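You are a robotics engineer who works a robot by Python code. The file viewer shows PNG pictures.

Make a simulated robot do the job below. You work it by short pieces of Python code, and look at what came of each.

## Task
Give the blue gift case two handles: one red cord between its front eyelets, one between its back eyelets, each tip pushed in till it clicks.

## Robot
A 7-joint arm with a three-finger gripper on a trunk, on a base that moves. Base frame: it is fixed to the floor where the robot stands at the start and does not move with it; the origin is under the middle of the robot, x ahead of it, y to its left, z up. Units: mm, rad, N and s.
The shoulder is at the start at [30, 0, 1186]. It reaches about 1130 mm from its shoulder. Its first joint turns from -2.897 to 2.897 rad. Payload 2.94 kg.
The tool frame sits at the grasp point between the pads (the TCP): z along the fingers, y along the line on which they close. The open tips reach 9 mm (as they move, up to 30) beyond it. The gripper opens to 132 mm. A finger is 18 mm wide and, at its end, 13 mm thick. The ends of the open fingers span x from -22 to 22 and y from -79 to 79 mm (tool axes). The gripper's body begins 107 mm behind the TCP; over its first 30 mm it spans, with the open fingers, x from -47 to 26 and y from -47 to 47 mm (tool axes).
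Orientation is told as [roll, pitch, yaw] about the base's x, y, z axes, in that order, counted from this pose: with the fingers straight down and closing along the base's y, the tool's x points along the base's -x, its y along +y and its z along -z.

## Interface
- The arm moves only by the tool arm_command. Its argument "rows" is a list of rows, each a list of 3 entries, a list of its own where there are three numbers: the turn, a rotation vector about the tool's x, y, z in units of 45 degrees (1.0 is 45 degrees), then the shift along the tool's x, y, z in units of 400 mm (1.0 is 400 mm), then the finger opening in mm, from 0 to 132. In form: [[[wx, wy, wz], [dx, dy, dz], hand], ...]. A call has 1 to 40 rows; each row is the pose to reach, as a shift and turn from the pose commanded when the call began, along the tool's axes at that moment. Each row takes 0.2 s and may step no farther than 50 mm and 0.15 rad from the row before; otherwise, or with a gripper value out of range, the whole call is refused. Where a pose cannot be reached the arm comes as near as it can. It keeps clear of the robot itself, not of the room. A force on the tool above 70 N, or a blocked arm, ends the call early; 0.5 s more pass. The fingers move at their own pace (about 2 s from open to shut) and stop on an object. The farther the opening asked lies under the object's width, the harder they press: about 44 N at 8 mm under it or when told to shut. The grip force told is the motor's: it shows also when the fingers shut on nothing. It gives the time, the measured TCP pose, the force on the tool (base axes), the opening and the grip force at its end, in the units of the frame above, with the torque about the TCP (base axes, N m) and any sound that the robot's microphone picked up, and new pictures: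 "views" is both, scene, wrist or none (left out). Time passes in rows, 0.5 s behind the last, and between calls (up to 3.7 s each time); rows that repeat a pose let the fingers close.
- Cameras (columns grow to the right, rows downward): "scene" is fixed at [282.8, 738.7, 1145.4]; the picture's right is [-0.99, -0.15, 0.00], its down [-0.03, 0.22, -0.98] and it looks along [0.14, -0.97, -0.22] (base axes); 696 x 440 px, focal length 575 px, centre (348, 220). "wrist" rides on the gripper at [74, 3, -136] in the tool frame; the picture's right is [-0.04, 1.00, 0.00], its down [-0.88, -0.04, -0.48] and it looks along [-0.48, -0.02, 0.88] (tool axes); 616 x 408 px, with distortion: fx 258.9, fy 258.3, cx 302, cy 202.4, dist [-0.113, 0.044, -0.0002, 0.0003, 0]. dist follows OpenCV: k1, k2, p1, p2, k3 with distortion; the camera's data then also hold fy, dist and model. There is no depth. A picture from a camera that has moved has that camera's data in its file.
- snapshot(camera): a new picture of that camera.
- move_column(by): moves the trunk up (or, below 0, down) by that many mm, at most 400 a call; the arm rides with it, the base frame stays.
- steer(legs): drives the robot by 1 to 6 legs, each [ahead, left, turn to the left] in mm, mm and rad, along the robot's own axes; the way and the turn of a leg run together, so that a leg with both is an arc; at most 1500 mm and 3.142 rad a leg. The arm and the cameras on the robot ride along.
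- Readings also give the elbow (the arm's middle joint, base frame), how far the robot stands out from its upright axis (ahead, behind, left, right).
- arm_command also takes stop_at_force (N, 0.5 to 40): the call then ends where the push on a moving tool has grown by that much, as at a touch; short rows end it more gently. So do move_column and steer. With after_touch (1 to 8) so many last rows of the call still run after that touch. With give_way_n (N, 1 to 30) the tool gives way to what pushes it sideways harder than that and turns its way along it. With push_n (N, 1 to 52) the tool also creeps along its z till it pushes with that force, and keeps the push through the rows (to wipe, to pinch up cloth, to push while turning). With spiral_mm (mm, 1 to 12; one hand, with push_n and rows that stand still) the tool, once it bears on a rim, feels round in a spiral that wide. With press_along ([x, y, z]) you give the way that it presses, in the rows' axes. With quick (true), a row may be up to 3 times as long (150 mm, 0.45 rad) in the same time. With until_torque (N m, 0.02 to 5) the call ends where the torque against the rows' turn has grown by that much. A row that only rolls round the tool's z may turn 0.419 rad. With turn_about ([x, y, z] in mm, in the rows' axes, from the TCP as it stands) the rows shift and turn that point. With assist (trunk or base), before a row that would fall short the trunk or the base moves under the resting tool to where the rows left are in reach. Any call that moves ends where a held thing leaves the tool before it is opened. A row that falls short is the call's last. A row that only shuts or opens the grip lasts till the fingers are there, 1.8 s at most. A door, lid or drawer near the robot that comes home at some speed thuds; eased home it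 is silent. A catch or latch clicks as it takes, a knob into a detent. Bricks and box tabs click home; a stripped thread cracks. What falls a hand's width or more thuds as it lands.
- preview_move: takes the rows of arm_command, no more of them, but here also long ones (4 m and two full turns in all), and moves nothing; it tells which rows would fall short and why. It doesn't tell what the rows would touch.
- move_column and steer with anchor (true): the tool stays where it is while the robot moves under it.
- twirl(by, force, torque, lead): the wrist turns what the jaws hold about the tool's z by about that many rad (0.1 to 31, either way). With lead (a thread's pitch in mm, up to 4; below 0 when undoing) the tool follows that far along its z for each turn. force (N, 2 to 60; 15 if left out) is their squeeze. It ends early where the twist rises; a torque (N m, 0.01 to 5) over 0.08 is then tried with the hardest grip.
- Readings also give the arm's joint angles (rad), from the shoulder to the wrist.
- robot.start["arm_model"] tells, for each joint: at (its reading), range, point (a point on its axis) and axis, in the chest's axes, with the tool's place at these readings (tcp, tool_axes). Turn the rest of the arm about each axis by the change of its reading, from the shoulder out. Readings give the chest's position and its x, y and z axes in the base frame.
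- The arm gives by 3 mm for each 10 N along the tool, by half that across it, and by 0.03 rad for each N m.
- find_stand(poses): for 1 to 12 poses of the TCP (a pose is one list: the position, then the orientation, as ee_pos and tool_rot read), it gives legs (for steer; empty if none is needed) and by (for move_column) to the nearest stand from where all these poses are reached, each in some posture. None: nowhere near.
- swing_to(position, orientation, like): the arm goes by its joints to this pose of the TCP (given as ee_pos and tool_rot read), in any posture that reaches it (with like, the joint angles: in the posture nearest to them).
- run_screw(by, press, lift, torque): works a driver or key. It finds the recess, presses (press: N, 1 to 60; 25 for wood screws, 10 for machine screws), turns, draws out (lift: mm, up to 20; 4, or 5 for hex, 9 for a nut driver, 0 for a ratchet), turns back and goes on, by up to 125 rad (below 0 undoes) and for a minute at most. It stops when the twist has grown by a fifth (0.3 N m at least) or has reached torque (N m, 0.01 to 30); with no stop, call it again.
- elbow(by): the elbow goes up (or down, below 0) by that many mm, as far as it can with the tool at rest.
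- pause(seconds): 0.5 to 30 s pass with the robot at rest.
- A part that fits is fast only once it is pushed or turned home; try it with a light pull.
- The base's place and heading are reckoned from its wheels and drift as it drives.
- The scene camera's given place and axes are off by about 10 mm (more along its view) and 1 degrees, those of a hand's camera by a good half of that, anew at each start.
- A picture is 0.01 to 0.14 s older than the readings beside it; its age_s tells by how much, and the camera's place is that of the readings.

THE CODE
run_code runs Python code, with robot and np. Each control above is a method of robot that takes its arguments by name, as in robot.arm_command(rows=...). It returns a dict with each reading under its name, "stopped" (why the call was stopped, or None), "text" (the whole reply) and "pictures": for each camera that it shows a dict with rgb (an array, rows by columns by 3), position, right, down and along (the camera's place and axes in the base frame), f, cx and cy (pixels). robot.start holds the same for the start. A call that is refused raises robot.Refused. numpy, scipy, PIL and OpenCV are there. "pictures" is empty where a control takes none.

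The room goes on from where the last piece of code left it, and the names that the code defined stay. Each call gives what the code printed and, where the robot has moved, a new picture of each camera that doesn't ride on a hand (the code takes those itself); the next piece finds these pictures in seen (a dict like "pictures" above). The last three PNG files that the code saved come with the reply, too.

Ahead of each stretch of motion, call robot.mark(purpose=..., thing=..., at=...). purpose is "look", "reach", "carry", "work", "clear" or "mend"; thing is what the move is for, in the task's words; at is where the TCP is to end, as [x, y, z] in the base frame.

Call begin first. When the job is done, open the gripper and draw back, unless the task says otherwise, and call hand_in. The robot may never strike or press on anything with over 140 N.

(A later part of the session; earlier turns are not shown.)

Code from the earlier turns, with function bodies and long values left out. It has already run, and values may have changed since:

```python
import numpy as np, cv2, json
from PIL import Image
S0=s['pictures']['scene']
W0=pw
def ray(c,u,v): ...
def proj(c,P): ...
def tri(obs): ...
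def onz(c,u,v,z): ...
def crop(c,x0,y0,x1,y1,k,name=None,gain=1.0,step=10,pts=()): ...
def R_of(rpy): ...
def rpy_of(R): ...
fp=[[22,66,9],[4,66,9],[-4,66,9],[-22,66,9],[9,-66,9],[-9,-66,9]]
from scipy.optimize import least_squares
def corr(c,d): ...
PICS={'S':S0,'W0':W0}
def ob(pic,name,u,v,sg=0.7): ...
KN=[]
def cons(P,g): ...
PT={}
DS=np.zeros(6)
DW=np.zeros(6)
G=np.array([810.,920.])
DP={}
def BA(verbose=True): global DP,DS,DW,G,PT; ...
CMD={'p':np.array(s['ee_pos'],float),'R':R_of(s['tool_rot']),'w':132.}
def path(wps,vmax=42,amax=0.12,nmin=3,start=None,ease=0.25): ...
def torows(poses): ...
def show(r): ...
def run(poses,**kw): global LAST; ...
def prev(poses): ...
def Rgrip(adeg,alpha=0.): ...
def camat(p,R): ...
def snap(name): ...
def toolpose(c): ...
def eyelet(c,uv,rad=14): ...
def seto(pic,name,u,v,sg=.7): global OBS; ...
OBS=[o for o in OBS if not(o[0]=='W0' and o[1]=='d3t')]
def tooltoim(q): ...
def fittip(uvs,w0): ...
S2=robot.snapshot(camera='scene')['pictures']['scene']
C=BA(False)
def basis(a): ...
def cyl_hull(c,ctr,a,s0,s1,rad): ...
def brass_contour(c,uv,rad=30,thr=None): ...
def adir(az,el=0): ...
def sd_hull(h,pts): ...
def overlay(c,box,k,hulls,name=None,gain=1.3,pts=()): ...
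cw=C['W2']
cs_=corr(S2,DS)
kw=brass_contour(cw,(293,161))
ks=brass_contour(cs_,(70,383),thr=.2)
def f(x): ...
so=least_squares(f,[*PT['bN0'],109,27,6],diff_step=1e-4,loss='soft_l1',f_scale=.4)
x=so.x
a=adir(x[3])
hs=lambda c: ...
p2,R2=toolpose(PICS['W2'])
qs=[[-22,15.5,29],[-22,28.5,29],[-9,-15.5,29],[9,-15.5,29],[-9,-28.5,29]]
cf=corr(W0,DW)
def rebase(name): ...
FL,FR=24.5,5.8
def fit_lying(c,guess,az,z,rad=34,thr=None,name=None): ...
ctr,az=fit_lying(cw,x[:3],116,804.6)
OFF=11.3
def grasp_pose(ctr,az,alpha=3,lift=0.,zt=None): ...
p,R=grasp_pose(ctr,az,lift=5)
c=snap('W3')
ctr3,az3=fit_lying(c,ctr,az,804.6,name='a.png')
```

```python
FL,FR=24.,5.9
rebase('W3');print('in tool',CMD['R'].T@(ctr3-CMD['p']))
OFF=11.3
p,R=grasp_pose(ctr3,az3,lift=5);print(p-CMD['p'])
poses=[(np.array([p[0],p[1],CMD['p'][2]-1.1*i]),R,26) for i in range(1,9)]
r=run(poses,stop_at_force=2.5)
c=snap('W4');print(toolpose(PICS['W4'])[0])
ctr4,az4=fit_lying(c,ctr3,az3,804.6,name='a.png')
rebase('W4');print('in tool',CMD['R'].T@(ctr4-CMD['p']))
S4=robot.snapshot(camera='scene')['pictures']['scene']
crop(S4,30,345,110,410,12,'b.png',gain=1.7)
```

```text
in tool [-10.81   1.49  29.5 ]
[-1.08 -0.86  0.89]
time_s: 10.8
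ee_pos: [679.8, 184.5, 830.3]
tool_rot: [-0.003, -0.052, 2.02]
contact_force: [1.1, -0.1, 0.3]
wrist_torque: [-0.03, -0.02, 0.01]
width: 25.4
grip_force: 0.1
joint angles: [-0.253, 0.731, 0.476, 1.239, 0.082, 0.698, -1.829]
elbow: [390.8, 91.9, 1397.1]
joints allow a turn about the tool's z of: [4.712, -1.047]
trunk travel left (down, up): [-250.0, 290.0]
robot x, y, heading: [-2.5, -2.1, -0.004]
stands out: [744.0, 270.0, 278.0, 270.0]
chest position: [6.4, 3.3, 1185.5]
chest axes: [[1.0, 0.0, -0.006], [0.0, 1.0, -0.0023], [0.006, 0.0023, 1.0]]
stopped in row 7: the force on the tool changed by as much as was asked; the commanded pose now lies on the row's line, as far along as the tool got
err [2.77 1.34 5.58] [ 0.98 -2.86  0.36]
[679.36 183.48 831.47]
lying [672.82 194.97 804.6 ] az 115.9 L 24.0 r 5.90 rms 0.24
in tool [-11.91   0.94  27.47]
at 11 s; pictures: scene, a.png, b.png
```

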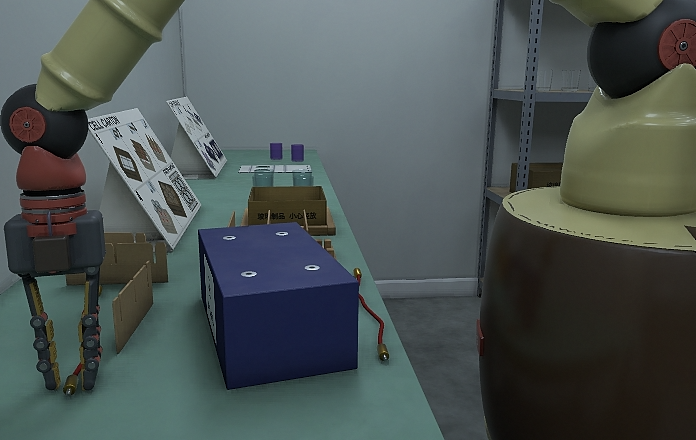

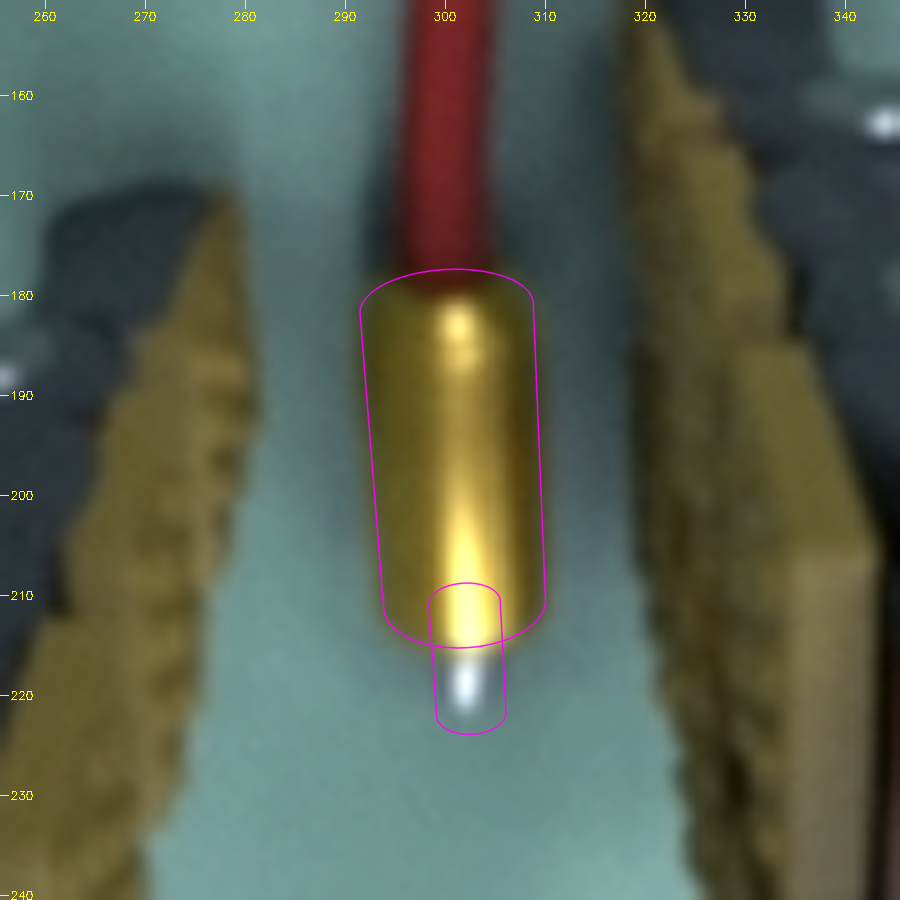

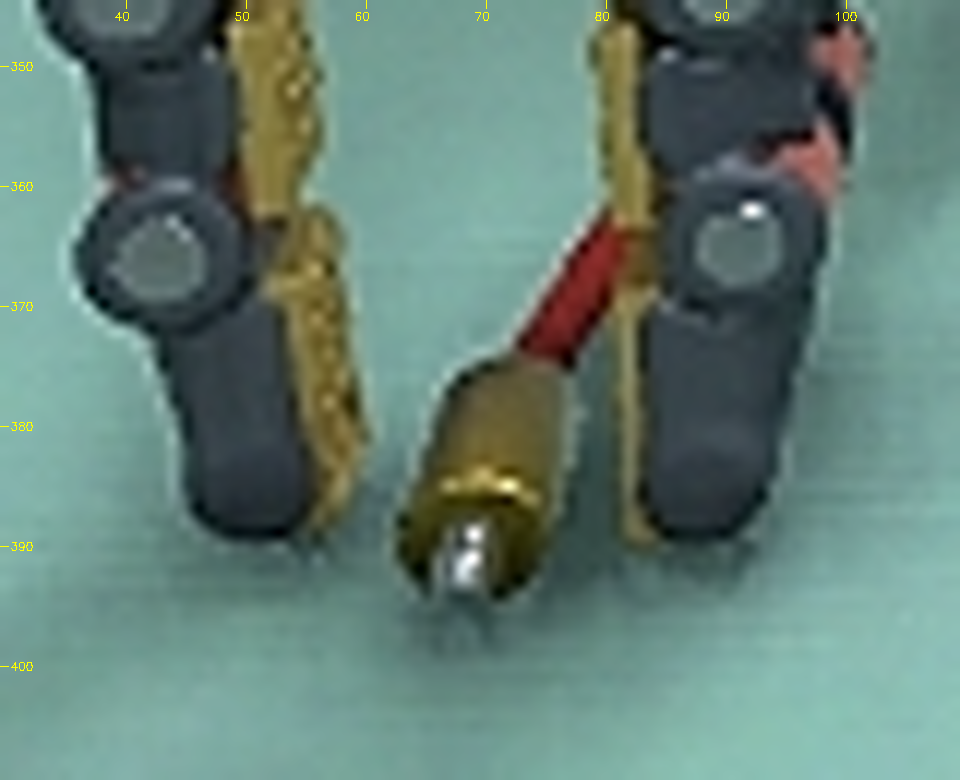

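```python
CMD['p']=np.array([679.6,184.0,830.5]);CMD['R']=Rgrip(115.8,3)
p=CMD['p']+[0,0,-0.9]+adir(116)*0.5
R=Rgrip(115.8,2.5)
r=run([(p,R,18),(p,R,0),(p,R,0)])
c=snap('W5');print(toolpose(PICS['W5'])[0])
crop(c,255,150,345,240,10,'a.png',gain=1.6)
S5=robot.snapshot(camera='scene')['pictures']['scene']
crop(S5,30,345,110,410,12,'b.png',gain=1.7)
```

```text
time_s: 12.4
ee_pos: [679.8, 184.6, 830.2]
tool_rot: [0.001, -0.051, 2.019]
contact_force: [-0.5, 0.1, 1.5]
mean force: [0.02, -0.15, -0.28]
wrist_torque: [0.02, 0.01, 0.01]
width: 12.8
grip_force: 43.3
joint angles: [-0.257, 0.735, 0.475, 1.234, 0.077, 0.703, -1.822]
elbow: [392.2, 93.9, 1392.1]
joints allow a turn about the tool's z of: [4.712, -1.047]
trunk travel left (down, up): [-250.0, 290.0]
robot x, y, heading: [-2.5, -2.1, -0.004]
stands out: [745.0, 270.0, 278.0, 270.0]
chest position: [6.5, 3.3, 1185.5]
chest axes: [[1.0, 0.0, -0.006], [0.0, 1.0, -0.0024], [0.006, 0.0024, 1.0]]
err [0.42 0.15 0.6 ] [ 6.2   4.1  -2.04]
[678.27 184.59 829.54]
at 12 s; pictures: scene, a.png, b.png
```

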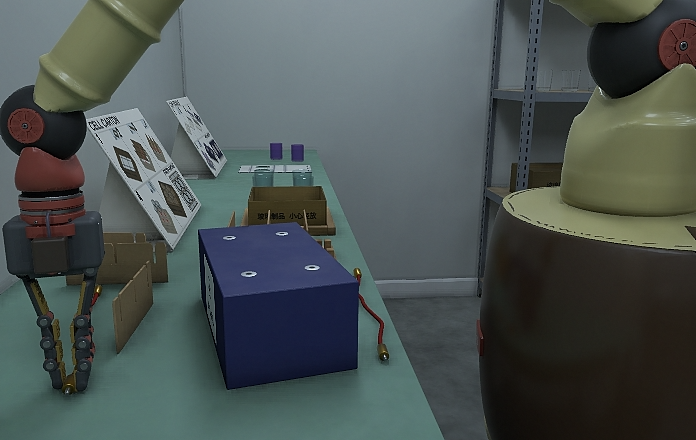

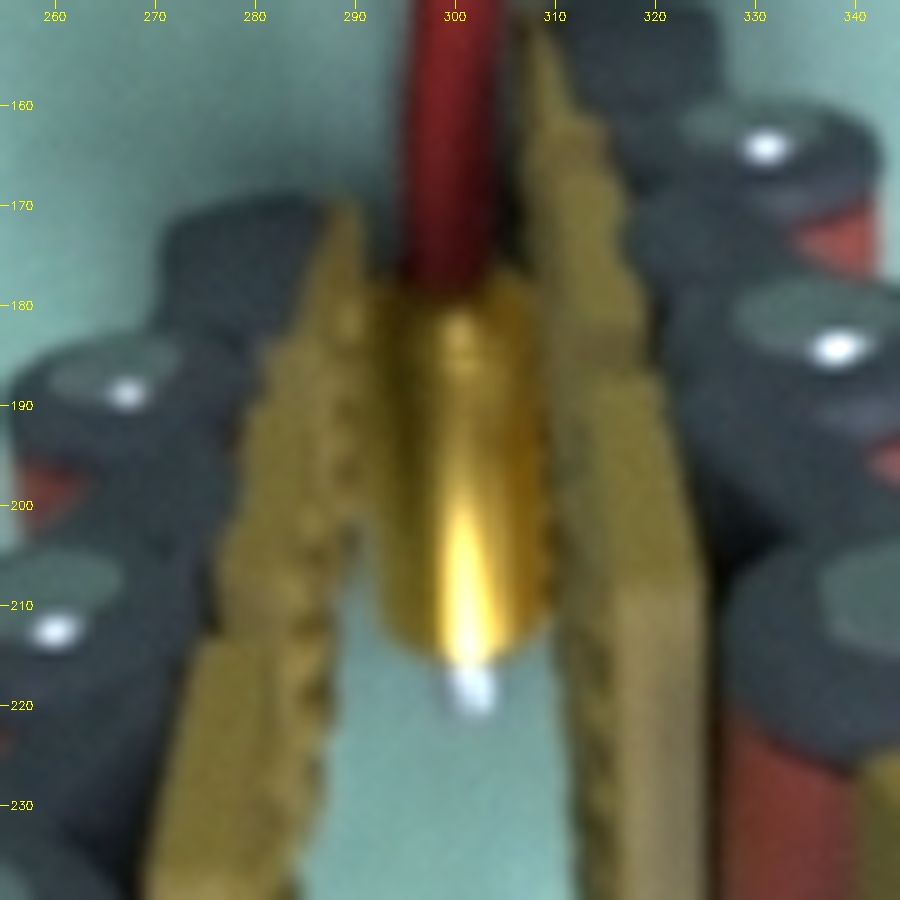

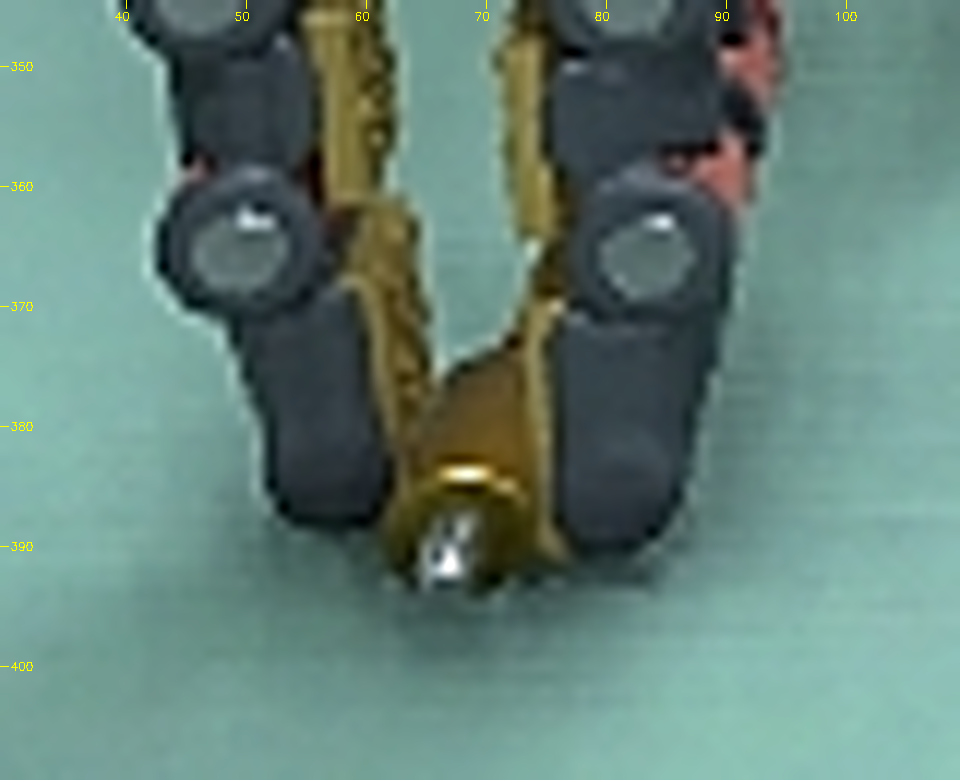

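```python
FT=np.array([-11.7,0,26.])
def at(F,az,al,w=0): 
    R=Rgrip(az,al);return (np.array(F,float)-R@FT,R,w)
CMD['p']=np.array([679.2,184.5,829.8]);CMD['R']=Rgrip(115.8,2.7)
robot.mark(purpose='carry',thing='back red cord, left tip to the back left eyelet',at=at((491,93,926),132,-87.3)[0].tolist())
r=run(path([at((679,186,860),116,0),at((730,100,1010),116,-40)],vmax=30))
c=snap('W6')
crop(c,0,0,616,408,2,'a.png',gain=1.3,step=50)
crop(c,255,150,345,240,10,'b.png',gain=1.6)
```

```text
time_s: 15.0
ee_pos: [727.9, 107.1, 1037.8]
tool_rot: [0.001, 0.698, 2.024]
contact_force: [-0.1, -0.6, -0.5]
wrist_torque: [0.01, 0.03, 0.01]
width: 12.8
grip_force: 44.3
joint angles: [-0.398, 0.518, 0.445, 1.281, -0.843, 1.035, -1.124]
elbow: [323.2, 124.8, 1474.1]
joints allow a turn about the tool's z of: [4.189, -1.92]
trunk travel left (down, up): [-250.0, 290.0]
robot x, y, heading: [-2.5, -2.1, -0.004]
stands out: [754.0, 270.0, 328.0, 270.0]
chest position: [6.8, 3.6, 1184.7]
chest axes: [[1.0, 0.0, -0.0056], [-0.0001, 1.0, -0.0027], [0.0056, 0.0027, 1.0]]
err [1.3  0.13 0.36] [-0.22  0.75 -1.22]
at 15 s; pictures: scene, a.png, b.png
```

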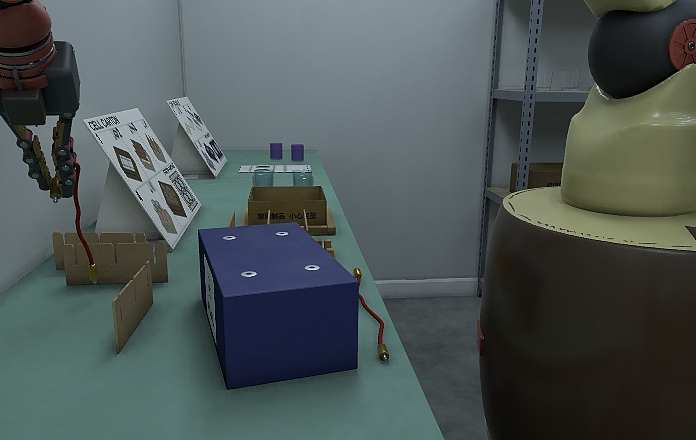

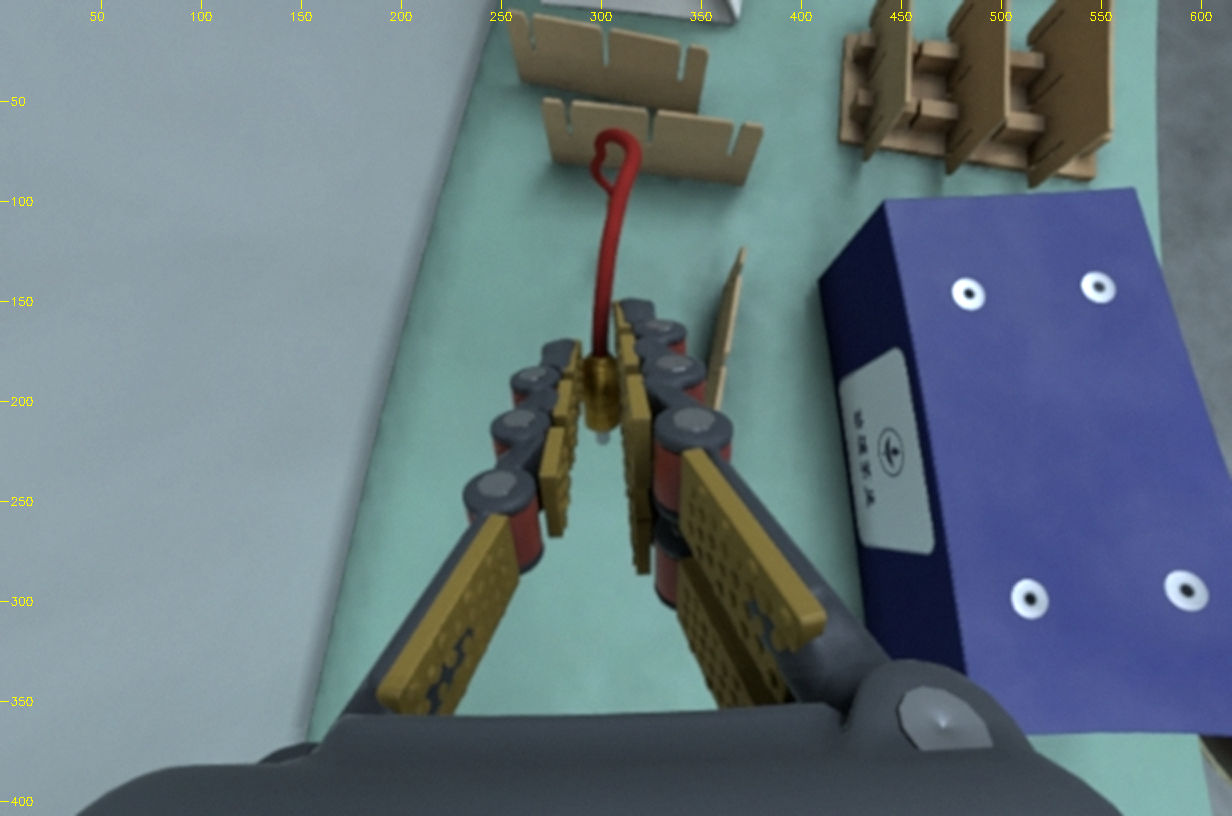

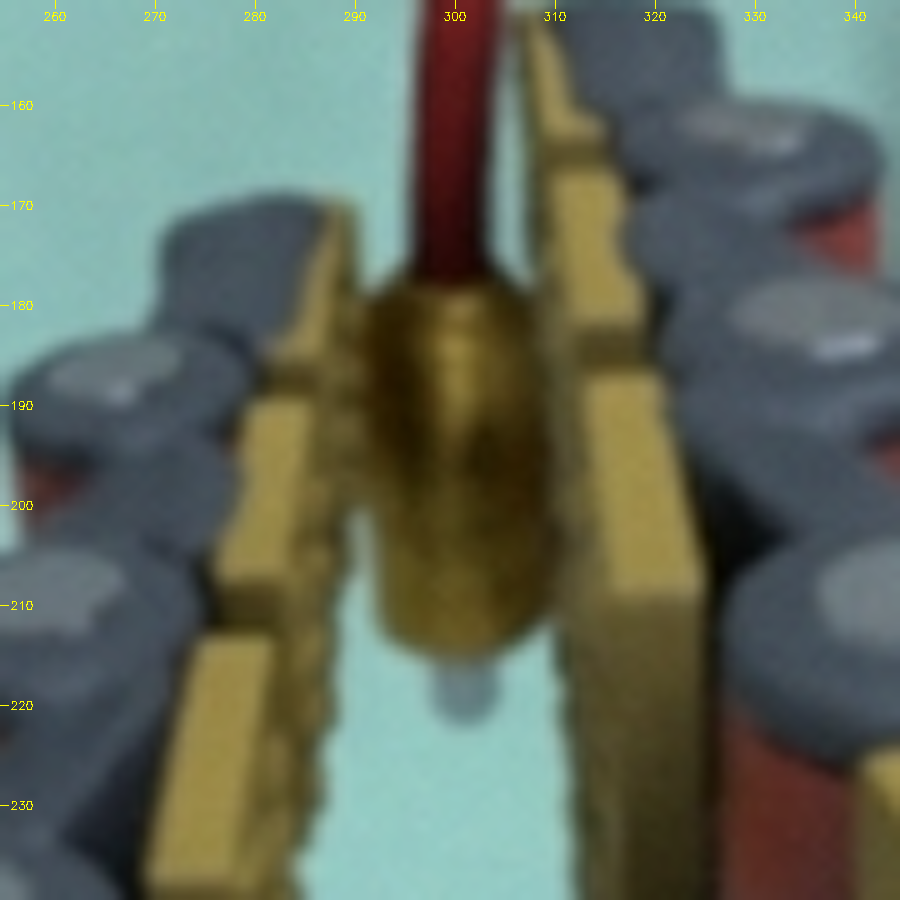

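```python
import inspect
def BA(verbose=True):
    global DS,DW,G,PT,DP
    names=sorted({o[1] for o in OBS}); wp=[k for k in PICS if k!='S' and (any(o[0]==k for o in OBS) or any(o[0]==k for o in KN))]
    for n in names:
        if n not in PT:
            oo=[(corr(PICS[o[0]],DS if o[0]=='S' else DW),o[2],o[3]) for o in OBS if o[1]==n]
            PT[n]=tri(oo)[0] if len(oo)>1 else onz(*oo[0],860)
    x0=np.concatenate([DS,DW,G]+[PT[n] for n in names]+[DP.get(k,np.zeros(6)) for k in wp])
    def un(x):
        P={n:x[14+3*i:17+3*i] for i,n in enumerate(names)};o=14+3*len(names)
        D={k:x[o+6*i:o+6*i+6] for i,k in enumerate(wp)}
        C={'S':corr(S0,x[:6])}
        for k in wp: C[k]=corr(PICS[k],x[6:12]+D[k])
        return P,D,C
    def f(x):
        P,D,C=un(x);r=[]
        for k,n,u,v,sg in OBS: r+=list((proj(C[k],P[n])-[u,v])/sg)
        cw0=corr(PICS['W0'],x[6:12])
        for k,Q,u,v,sg in KN: r+=list((proj(C[k] if k=='S' else cw0,Q)-[u,v])/sg)
        r+=cons(P,x[12:14]);r.append((x[12]-798.8)/1.)
        r+=list(x[:6]/[7,7,12,.014,.014,.014])+list(x[6:12]/[4,4,6,.008,.008,.008])
        for k in wp: r+=list(D[k]/[.8,.8,.8,.003,.003,.003])
        return np.array(r)
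    sol=least_squares(f,x0,x_scale='jac',loss='soft_l1',f_scale=2,max_nfev=15);x=sol.x
    P,D,C=un(x);DS,DW,G=x[:6],x[6:12],x[12:14];PT.update(P);DP=D
    cov=np.linalg.inv(sol.jac.T@sol.jac);sd=np.sqrt(np.diag(cov))
    print('cost %.1f'%sol.cost,'n',len(sol.fun)-len(x),'DS',DS[:3],DS[3:]*1000,'DW',DW[:3],DW[3:]*1000,'G',G,sd[12:14])
    for i,n in enumerate(names):
        if verbose or n[0]=='e': print(n,P[n],'+-',sd[14+3*i:17+3*i],[(o[0],np.round(proj(C[o[0]],P[n])-o[2:4],1).tolist()) for o in OBS if o[1]==n])
    return C
# express the finger corners of W0 in that picture's own tool pose
p0,R0=toolpose(PICS['W0'])
KN=[k for k in KN if k[0]!='W0']+[('W0',p0+R0@np.array(q),uv[0],uv[1],1.5) for q,uv in zip(fp,[(409.5,156),(406,183.5),(404,195.5),(400.5,218.5),(192.5,186),(198.5,210)])]
for n in ('eFN','eBN','eFF','eBF'):
    e=eyelet(c,proj(c,PT[n]),15);print(n,e[:,:2].ravel(),proj(c,PT[n]));seto('W6',n,*e[1,:2],.3)
C=BA(False);Sc=C['S']
S6=corr(robot.snapshot(camera='scene')['pictures']['scene'],DS)
crop(S6,15,120,135,300,6,'a.png',gain=1.7)
def onplane(c,u,v,P0,n):
    o,d=ray(c,u,v);return o+d*((np.array(P0)-o)@n)/(d@n)
c=C['W6']
print(tri([(S6,93,273),(c,310,105)]))
print(np.array([onplane(c,u,v,(730,100,1010),adir(26)) for u,v in [(300,170),(305,120),(316,75)]]))
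```

```text
eFN [592.36 294.87 593.17 294.93] [593.75 297.23]
eBN [514.09 299.03 514.85 299.12] [515.24 301.46]
eFF [548.37 143.28 549.19 142.98] [549.63 145.06]
eBF [483.49 146.61 484.2  146.39] [484.73 148.49]
cost 18.3 n 95 DS [-2.62 -1.69  3.96] [-22.77  15.67  -8.1 ] DW [2.78 0.87 1.83] [-2.2  -2.22  7.  ] G [798.86 912.09] [0.81 0.69]
eBF [569.9  -58.86 913.18] +- [0.67 0.83 0.7 ] [('W1', [-0.0, -0.1]), ('S', [-0.1, 0.1]), ('W6', [0.1, 0.1])]
eBN [492.8   92.78 913.09] +- [0.81 0.79 0.72] [('W1', [-0.1, -0.0]), ('W0', [-0.0, -0.0]), ('S', [0.0, -0.0]), ('W6', [0.0, 0.1])]
eFF [498.62 -95.11 913.14] +- [0.65 0.85 0.7 ] [('W1', [-0.0, 0.0]), ('S', [0.0, 0.1]), ('W6', [0.0, -0.0])]
eFN [421.52  56.53 913.12] +- [0.82 0.84 0.71] [('W0', [0.1, -0.0]), ('S', [0.0, 0.0]), ('W6', [-0.0, -0.1])]
(array([796.25, -66.85, 841.38]), [array([ 1.2, -0.3]), array([-1.1,  0.3])])
[[ 743.24   72.86  980.95]
 [ 328.78  922.63 2746.66]
 [ 682.72  196.93 1274.09]]
at 16 s; pictures: a.png
```

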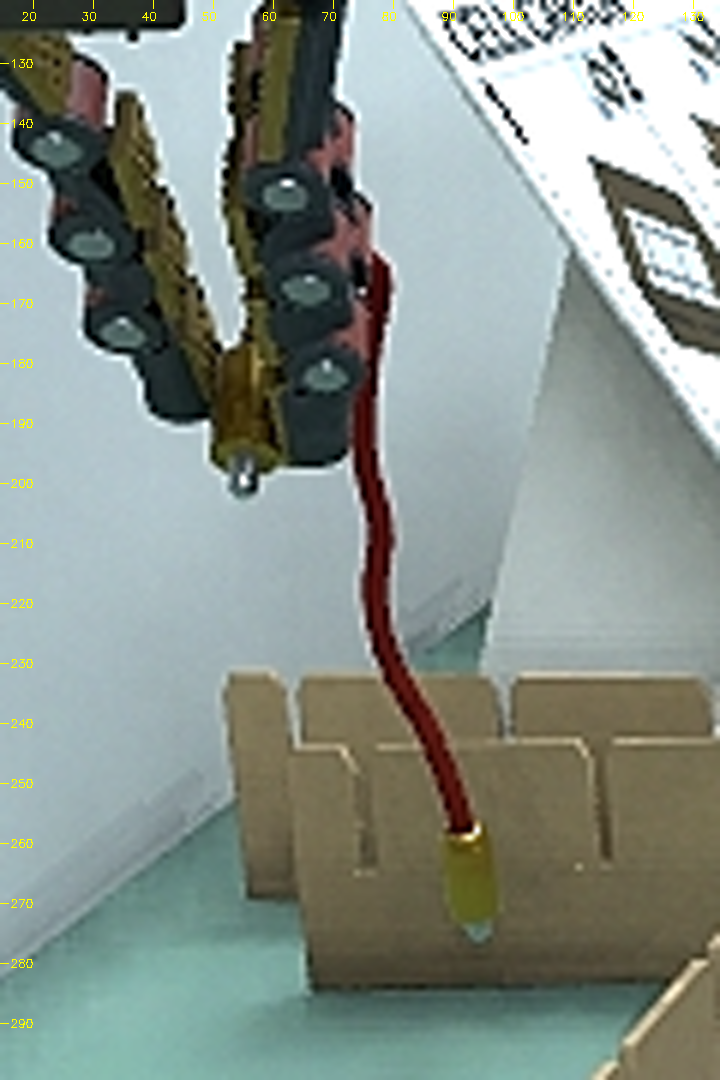

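```python
LC=283.;N=28
def elastica(th0,lam,mt,init=None,floor=None):
    """planar cord from the origin, leaving at th0 above level. lam=(EI/w)^(1/3) mm, mt= tip weight in mm of cord"""
    ds=LC/N
    def pts(th):
        t=np.concatenate([th,[th[-1]]*2]);l=np.concatenate([np.full(N,ds),[12,22]])
        return np.vstack([[0,0],np.cumsum(np.stack([l*np.cos(t),l*np.sin(t)],1),0)])
    def E(th):
        P=pts(th);d=np.diff(np.concatenate([[th0],th]));d[0]*=np.sqrt(2)
        e=.5*lam**3*np.sum(d*d)/ds+ds*np.sum((P[1:N+1,1]+P[:N,1])/2)+mt*P[N+1,1]
        if floor is not None:
            rr=np.concatenate([np.full(N,3.),[6,6,0]]);e+=200*np.sum(np.minimum(0,P[:,1]-rr-floor)**2)
        return e/1e4
    from scipy.optimize import minimize
    so=minimize(E,np.linspace(th0,-1.2,N) if init is None else init,method='BFGS');return pts(so.x),so.x
F6=np.array([730.5,100,1010.3]);hd=adir(-64);root=F6+adir(-64,42.7)*12
import matplotlib; matplotlib.use('Agg'); import matplotlib.pyplot as plt
fig,ax=plt.subplots(1,2,figsize=(14,7))
for lam,mt in [(80,100),(100,100),(120,100),(110,300),(130,300),(150,300),(170,600),(200,600)]:
    P,th=elastica(np.radians(42.7),lam,mt);Q=root+np.outer(P[:,0],hd)+np.outer(P[:,1],[0,0,1])
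    uw=proj(c,Q);us=proj(S6,Q)
    print(lam,mt,'wrist apex v %.0f'%uw[:,1].min(),'tip w',uw[-2],'scene apex %.0f'%us[:,1].min(),'tip',us[-2],'end',P[-1])
    ax[0].plot(*P.T)
    P,th=elastica(np.radians(90),lam,mt);ax[1].plot(*P.T,label=str((lam,mt)))
for a_ in ax:a_.set_aspect('equal');a_.grid()
ax[1].legend();fig.savefig('a.png')
crop(c,270,50,340,150,9,'b.png',gain=1.4)
```

```text
Traceback (most recent call last):
  File "code17", line 18, in <module>
    import matplotlib; matplotlib.use('Agg'); import matplotlib.pyplot as plt
    ^^^^^^^^^^^^^^^^^
ModuleNotFoundError: No module named 'matplotlib'
at 16 s; pictures: none, as the robot has not moved
```

```python
for lam,mt in [(80,100),(100,100),(120,100),(110,300),(130,300),(150,300),(170,600),(200,600)]:
    P,th=elastica(np.radians(42.7),lam,mt);Q=root+np.outer(P[:,0],hd)+np.outer(P[:,1],[0,0,1])
    uw=proj(c,Q);us=proj(S6,Q)
    P2,th2=elastica(np.radians(90),lam,mt)
    print(lam,mt,'wrist apex v %.0f'%uw[:,1].min(),'tip w',uw[-2],'scene apex %.0f'%us[:,1].min(),'tip',us[-2],'end',P[-1],'| at 90: end',P2[-1],'apex %.0f'%P2[:,1].max(),np.degrees(th2[-1]).round())
crop(c,270,50,340,150,9,'b.png',gain=1.4)
```

```text
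80 100 wrist apex v 127 tip w [303.48 179.49] scene apex 174 tip [ 82.33 340.9 ] end [  75.76 -270.61] | at 90: end [  85.1  -237.99] apex 20 -89.0
100 100 wrist apex v 107 tip w [302.17 154.15] scene apex 171 tip [ 83.63 317.34] end [ 113.97 -249.05] | at 90: end [ 130.13 -200.44] apex 30 -83.0
120 100 wrist apex v 86 tip w [300.45 121.5 ] scene apex 167 tip [ 84.9 289.8] end [ 160.75 -220.51] | at 90: end [ 185.49 -147.6 ] apex 41 -69.0
110 300 wrist apex v 113 tip w [302.72 165.12] scene apex 172 tip [ 82.94 326.39] end [  96.69 -256.76] | at 90: end [ 107.9  -214.91] apex 27 -87.0
130 300 wrist apex v 97 tip w [301.56 142.97] scene apex 169 tip [ 83.9  306.53] end [ 128.8  -237.36] | at 90: end [ 144.78 -181.31] apex 35 -81.0
150 300 wrist apex v 79 tip w [300.17 116.81] scene apex 166 tip [ 84.76 284.75] end [ 164.81 -213.73] | at 90: end [ 185.78 -138.63] apex 45 -71.0
170 600 wrist apex v 84 tip w [300.65 125.86] scene apex 167 tip [ 84.38 291.55] end [ 151.73 -220.92] | at 90: end [ 169.2  -153.39] apex 42 -76.0
200 600 wrist apex v 60 tip w [298.7  90. ] scene apex 163 tip [ 85.12 263.02] end [ 197.04 -186.62] | at 90: end [218.13 -89.68] apex 56 -59.0
at 16 s; pictures: b.png
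```

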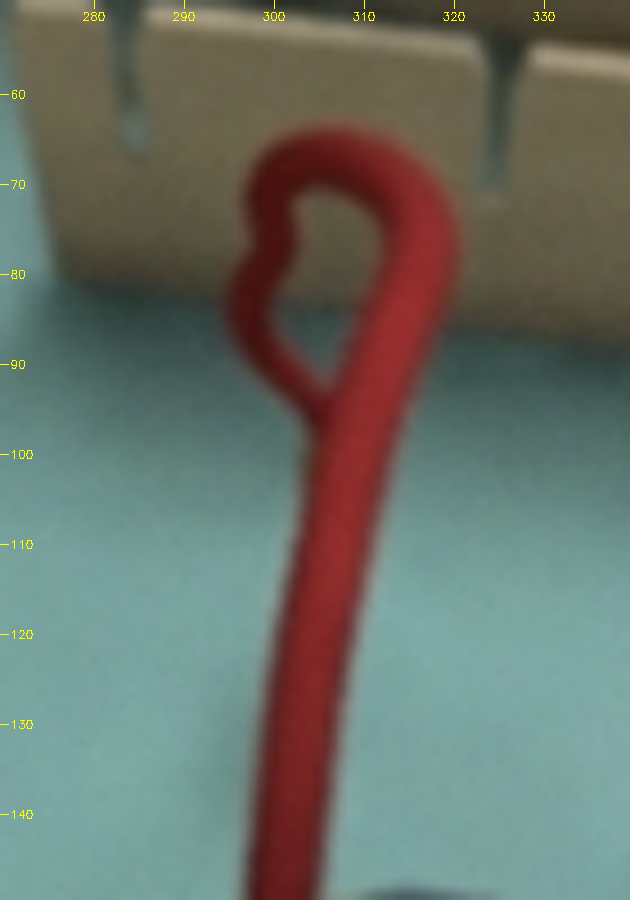

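```python
for lam,mt in [(192,600),(162,300)]:
    P,th=elastica(np.radians(42.7),lam,mt);Q=root+np.outer(P[:,0],hd)+np.outer(P[:,1],[0,0,1])
    print(lam,mt,'wrist apex v %.0f'%proj(c,Q)[:,1].min(),proj(c,Q)[-2],proj(S6,Q)[-2],Q[-1])
    for t0 in (60,75,90):
        P,th=elastica(np.radians(t0),lam,mt);print(t0,'free end',P[-1],np.degrees(th[-1]).round())
    for fl in (-90,-60,-40,-25):
        P,th=elastica(np.radians(90),lam,mt,init=th,floor=fl);print('floor',fl,'pin',P[-1],'ferrule',P[-2],'apex %.0f'%P[:,1].max(),np.degrees(th[-1]).round())
u=(PT['eBF']-PT['eBN']);print(np.linalg.norm(u),np.degrees(np.arctan2(u[1],u[0])),[PT[n] for n in('cFN','cBN','cBF','cFF')])
```

```text
192 600 wrist apex v 67 [299.26 100.21] [ 84.98 270.95] [815.4  -74.07 821.71]
60 free end [ 196.13 -166.63] -71.0
75 free end [ 202.5  -138.66] -68.0
90 free end [ 205.47 -109.02] -64.0
floor -90 pin [218.84 -90.19] ferrule [207.32 -71.45] apex 56 -58.0
floor -60 pin [236.17 -60.4 ] ferrule [221.82 -43.73] apex 62 -49.0
floor -40 pin [245.29 -40.51] ferrule [229.29 -25.41] apex 66 -43.0
floor -25 pin [250.92 -25.57] ferrule [233.82 -11.74] apex 69 -39.0
162 300 wrist apex v 68 [299.21  99.04] [ 85.13 270.6 ] [816.53 -76.39 821.74]
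60 free end [ 199.54 -166.04] -69.0
75 free end [ 206.71 -137.23] -66.0
90 free end [ 210.52 -106.27] -62.0
floor -90 pin [221.96 -90.09] ferrule [209.9  -71.69] apex 55 -57.0
floor -60 pin [239.32 -60.21] ferrule [224.46 -43.99] apex 61 -48.0
floor -40 pin [248.38 -40.27] ferrule [231.9  -25.69] apex 64 -42.0
floor -25 pin [253.95 -25.3 ] ferrule [236.4  -12.03] apex 67 -37.0
170.11700745108288 -63.05268918927338 [array([357.11,  95.27, 911.91]), array([498.03, 168.06, 911.6 ]), array([634.01, -97.66, 912.11]), array([ 492.95, -170.47,  912.15])]
at 16 s; pictures: none, as the robot has not moved
```

```python
from scipy.optimize import minimize
def pinned(th0,lam,mt,target,init):
    ds=LC/N
    def pts(th):
        t=np.concatenate([th,[th[-1]]*2]);l=np.concatenate([np.full(N,ds),[12,22]])
        return np.vstack([[0,0],np.cumsum(np.stack([l*np.cos(t),l*np.sin(t)],1),0)])
    k=200.
    def E(th):
        P=pts(th);d=np.diff(np.concatenate([[th0],th]));d[0]*=np.sqrt(2)
        return (.5*lam**3*np.sum(d*d)/ds+ds*np.sum((P[1:N+1,1]+P[:N,1])/2)+mt*P[N+1,1]+.5*k*np.sum((P[-1]-target)**2))/1e4
    so=minimize(E,init,method='BFGS');P=pts(so.x);return P,so.x,-k*(P[-1]-target)
P,th=elastica(np.radians(90),175,420)
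for d in (240,225,210,195,180,170):
    P,t2,Fo=pinned(np.radians(90),175,420,np.array([d,-25]),th);print(d,'H/V %.2f'%(-Fo[0]/Fo[1]),'tip angle',np.degrees(t2[-1]).round(),'apex %.0f'%P[:,1].max())
```

```text
240 H/V 0.76 tip angle -44.0 apex 75
225 H/V 1.09 tip angle -52.0 apex 82
210 H/V 1.21 tip angle -59.0 apex 88
195 H/V 1.25 tip angle -66.0 apex 93
180 H/V 1.25 tip angle -73.0 apex 98
170 H/V 1.24 tip angle -78.0 apex 101
at 16 s; pictures: none, as the robot has not moved
```

```python
def edge_eq(th0,lam,mt,ex,fl,init):
    ds=LC/N
    def pts(th):
        t=np.concatenate([th,[th[-1]]*2]);l=np.concatenate([np.full(N,ds),[12,22]])
        return np.vstack([[0,0],np.cumsum(np.stack([l*np.cos(t),l*np.sin(t)],1),0)])
    sN=np.concatenate([np.arange(N+1)*ds,[LC+12,LC+34]]);ss=np.arange(200,LC+34,.5)
    rr=np.interp(ss,[0,LC-4,LC,LC+24,LC+27,LC+34],[3,3,6,6,2.5,2.5])
    def E(th):
        P=pts(th);d=np.diff(np.concatenate([[th0],th]));d[0]*=np.sqrt(2)
        X=np.interp(ss,sN,P[:,0])-ex;Y=np.interp(ss,sN,P[:,1])-fl
        sd=np.where((X>0)|(Y>0),np.hypot(np.maximum(X,0),np.maximum(Y,0)),np.maximum(X,Y))
        return (.5*lam**3*np.sum(d*d)/ds+ds*np.sum((P[1:N+1,1]+P[:N,1])/2)+mt*P[N+1,1]+20*np.sum(np.minimum(0,sd-rr)**2))/1e4
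    so=minimize(E,init,method='BFGS');return pts(so.x),so.x
P,t2=elastica(np.radians(90),175,420,init=th,floor=-20)
P,t3=edge_eq(np.radians(90),175,420,236,-25,t2);print(P[-3:],np.degrees(t3[-1]),P[:,1].max())
E1=PT['eBN'].copy()
wps=[at((715,105,1095),118,-62),at((600,100,1100),122,-82),at((500,96,1050),128,-87.3),at((E1[0],E1[1],E1[2]+22+22),130,-87.3)]
prev(wps)
```

```text
[[227.2  -11.1 ]
 [236.58 -18.58]
 [253.77 -32.3 ]] -38.58000635650541 64.40843769600636
every row is in reach
at 16 s; pictures: scene
```

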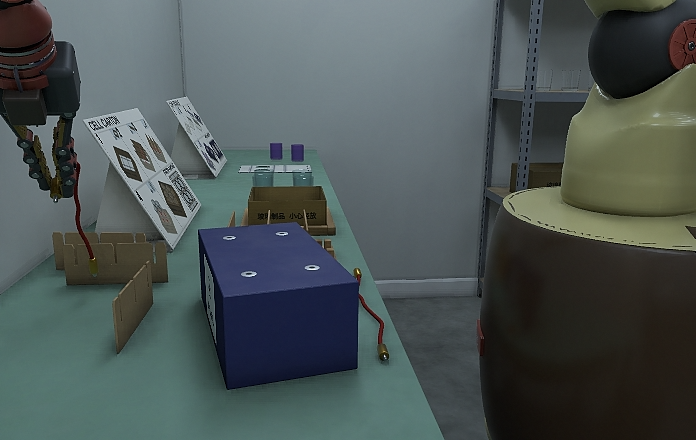

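```python
wps=[at((712,103,1105),116,-56),at((590,97,1115),113,-66),at((E1[0],E1[1],1062),110,-73)]
r=run(path(wps,vmax=30,amax=.1,ease=.3))
c=snap('W7');S7=corr(robot.snapshot(camera='scene')['pictures']['scene'],DS)
crop(c,0,0,616,408,2,'a.png',gain=1.3,step=50,pts=[proj(c,PT[n]) for n in ('eFN','eBN','eFF','eBF')])
crop(S7,150,80,380,310,4,'b.png',gain=1.5)
```

```text
time_s: 19.8
ee_pos: [485.3, 115.6, 1079.5]
tool_rot: [0.004, 1.273, 1.92]
contact_force: [1.3, 0.6, -1.0]
wrist_torque: [-0.03, 0.02, -0.06]
width: 12.8
grip_force: 43.8
joint angles: [-0.766, 0.271, 0.674, 1.677, -1.063, 1.508, -0.469]
elbow: [222.1, 185.1, 1499.7]
joints allow a turn about the tool's z of: [3.665, -2.618]
trunk travel left (down, up): [-250.0, 290.0]
robot x, y, heading: [-2.5, -2.1, -0.004]
stands out: [512.0, 270.0, 413.0, 270.0]
chest position: [3.3, 4.0, 1185.8]
chest axes: [[1.0, 0.0, -0.0033], [0.0, 1.0, -0.0032], [0.0033, 0.0032, 1.0]]
err [-0.17  2.67 -1.29] [ 0.62  1.47 -3.69]
at 20 s; pictures: scene, a.png, b.png
```

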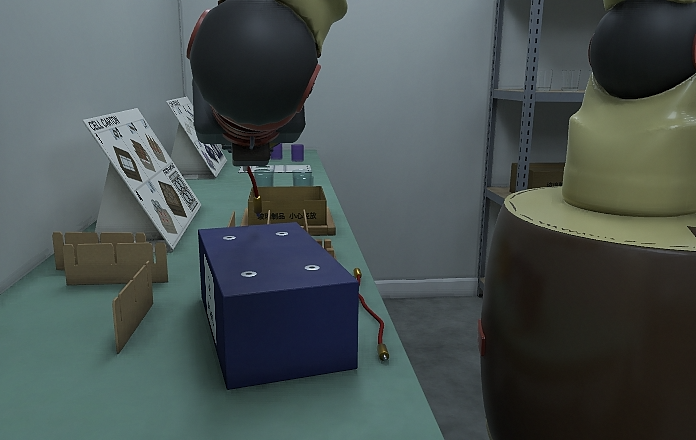

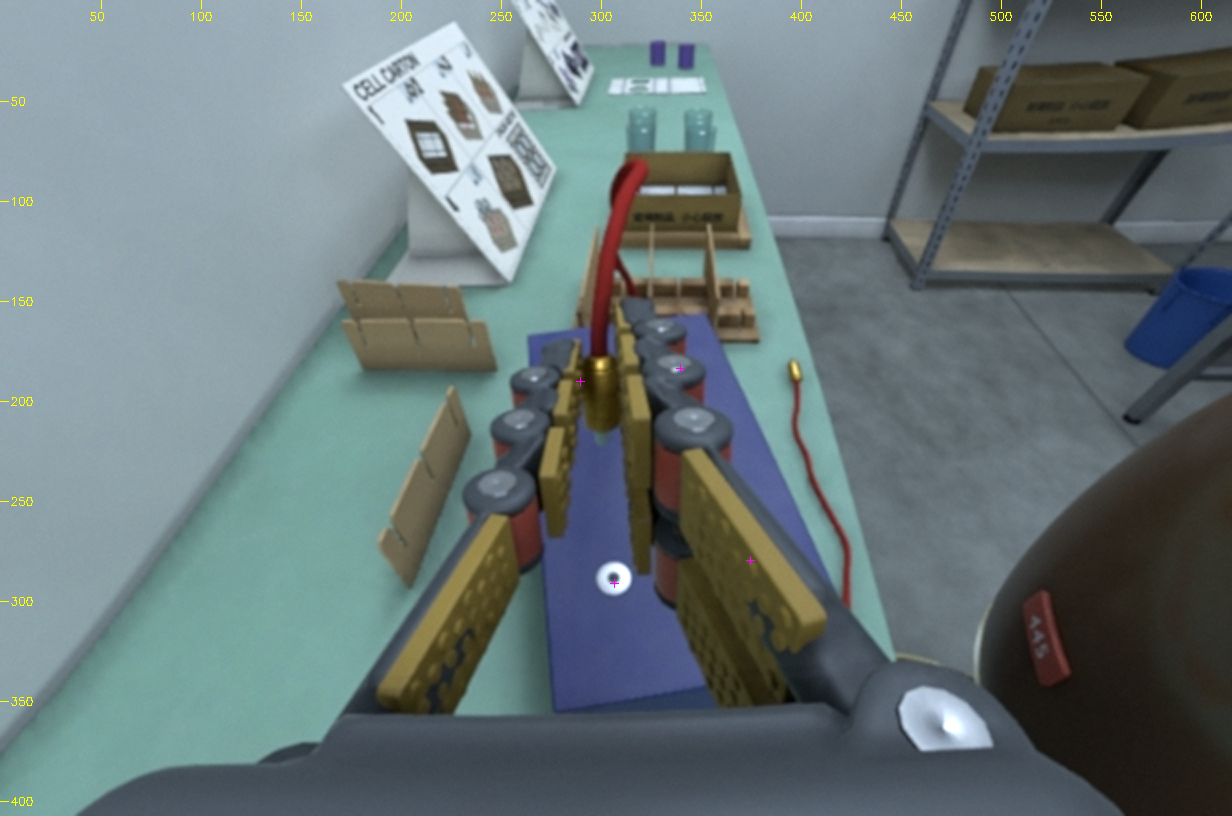

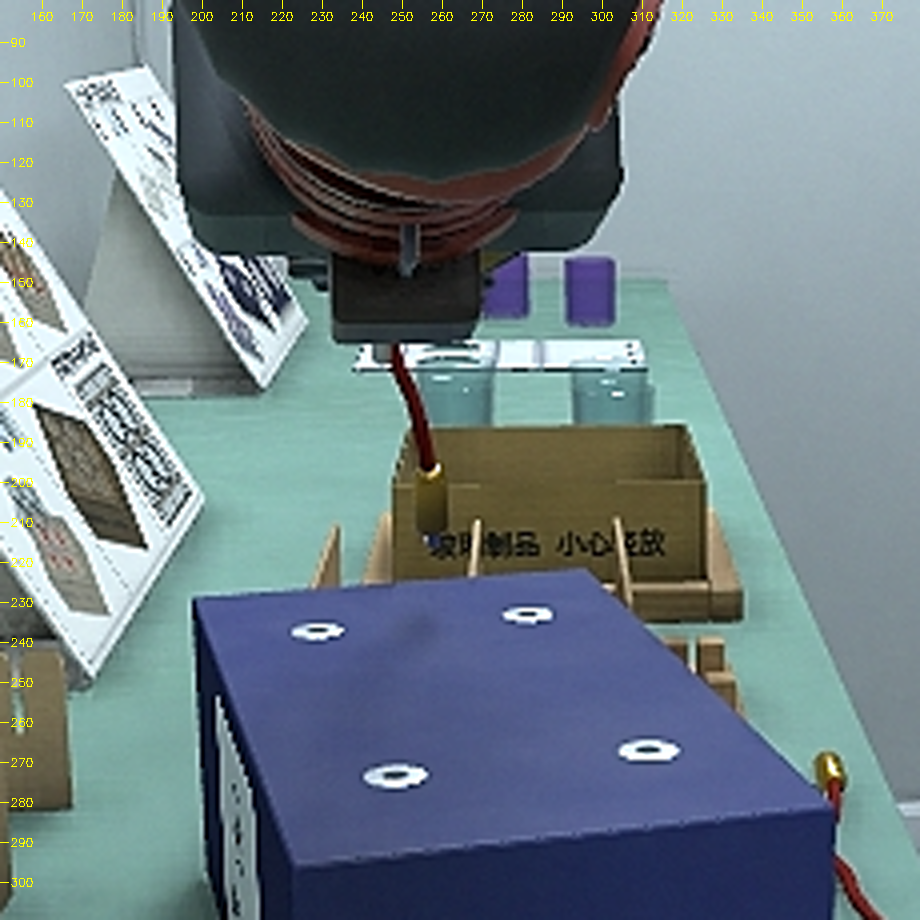

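```python
e=eyelet(c,proj(c,PT['eBN'])+[0,-2],13);print(e,proj(c,PT['eBN']),onz(c,*e[1,:2],E1[2]))
E1m=(onz(c,*e[1,:2],E1[2])+E1)/2
rebase('W7')
wps=[at((E1m[0],E1m[1],1010),111,-80),at((E1m[0],E1m[1],E1[2]+22+14),112,-87.3)]
r=run(path(wps,vmax=16,amax=.06,ease=.3))
c=snap('W8');S8=corr(robot.snapshot(camera='scene')['pictures']['scene'],DS)
crop(c,0,0,616,408,2,'a.png',gain=1.3,step=50,pts=[proj(c,PT[n]) for n in ('eFN','eBN','eFF','eBF')])
crop(c,255,160,345,260,9,'b.png',gain=1.4,pts=[proj(c,PT['eBN'])])
```

```text
[[306.98 288.58  15.19  15.95]
 [306.16 288.51   5.87   6.14]] [306.61 291.09] [494.26  89.94 913.09]
time_s: 23.5
ee_pos: [485.3, 114.8, 962.4]
tool_rot: [-0.064, 1.519, 1.899]
contact_force: [-0.4, 0.1, -0.8]
wrist_torque: [0.08, 0.03, 0.01]
width: 12.8
grip_force: 44.1
joint angles: [-0.801, 0.613, 0.777, 1.501, -1.162, 1.62, -0.223]
elbow: [278.3, 256.0, 1369.2]
joints allow a turn about the tool's z of: [3.491, -2.793]
trunk travel left (down, up): [-250.0, 290.0]
robot x, y, heading: [-2.5, -2.1, -0.004]
stands out: [512.0, 270.0, 421.0, 270.0]
chest position: [4.9, 5.1, 1184.6]
chest axes: [[1.0, 0.0, -0.0039], [0.0, 1.0, -0.0038], [0.0039, 0.0038, 1.0]]
err [ 1.29 -0.13  0.4 ] [ 5.48 -1.34  8.15]
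at 24 s; pictures: scene, a.png, b.png
```

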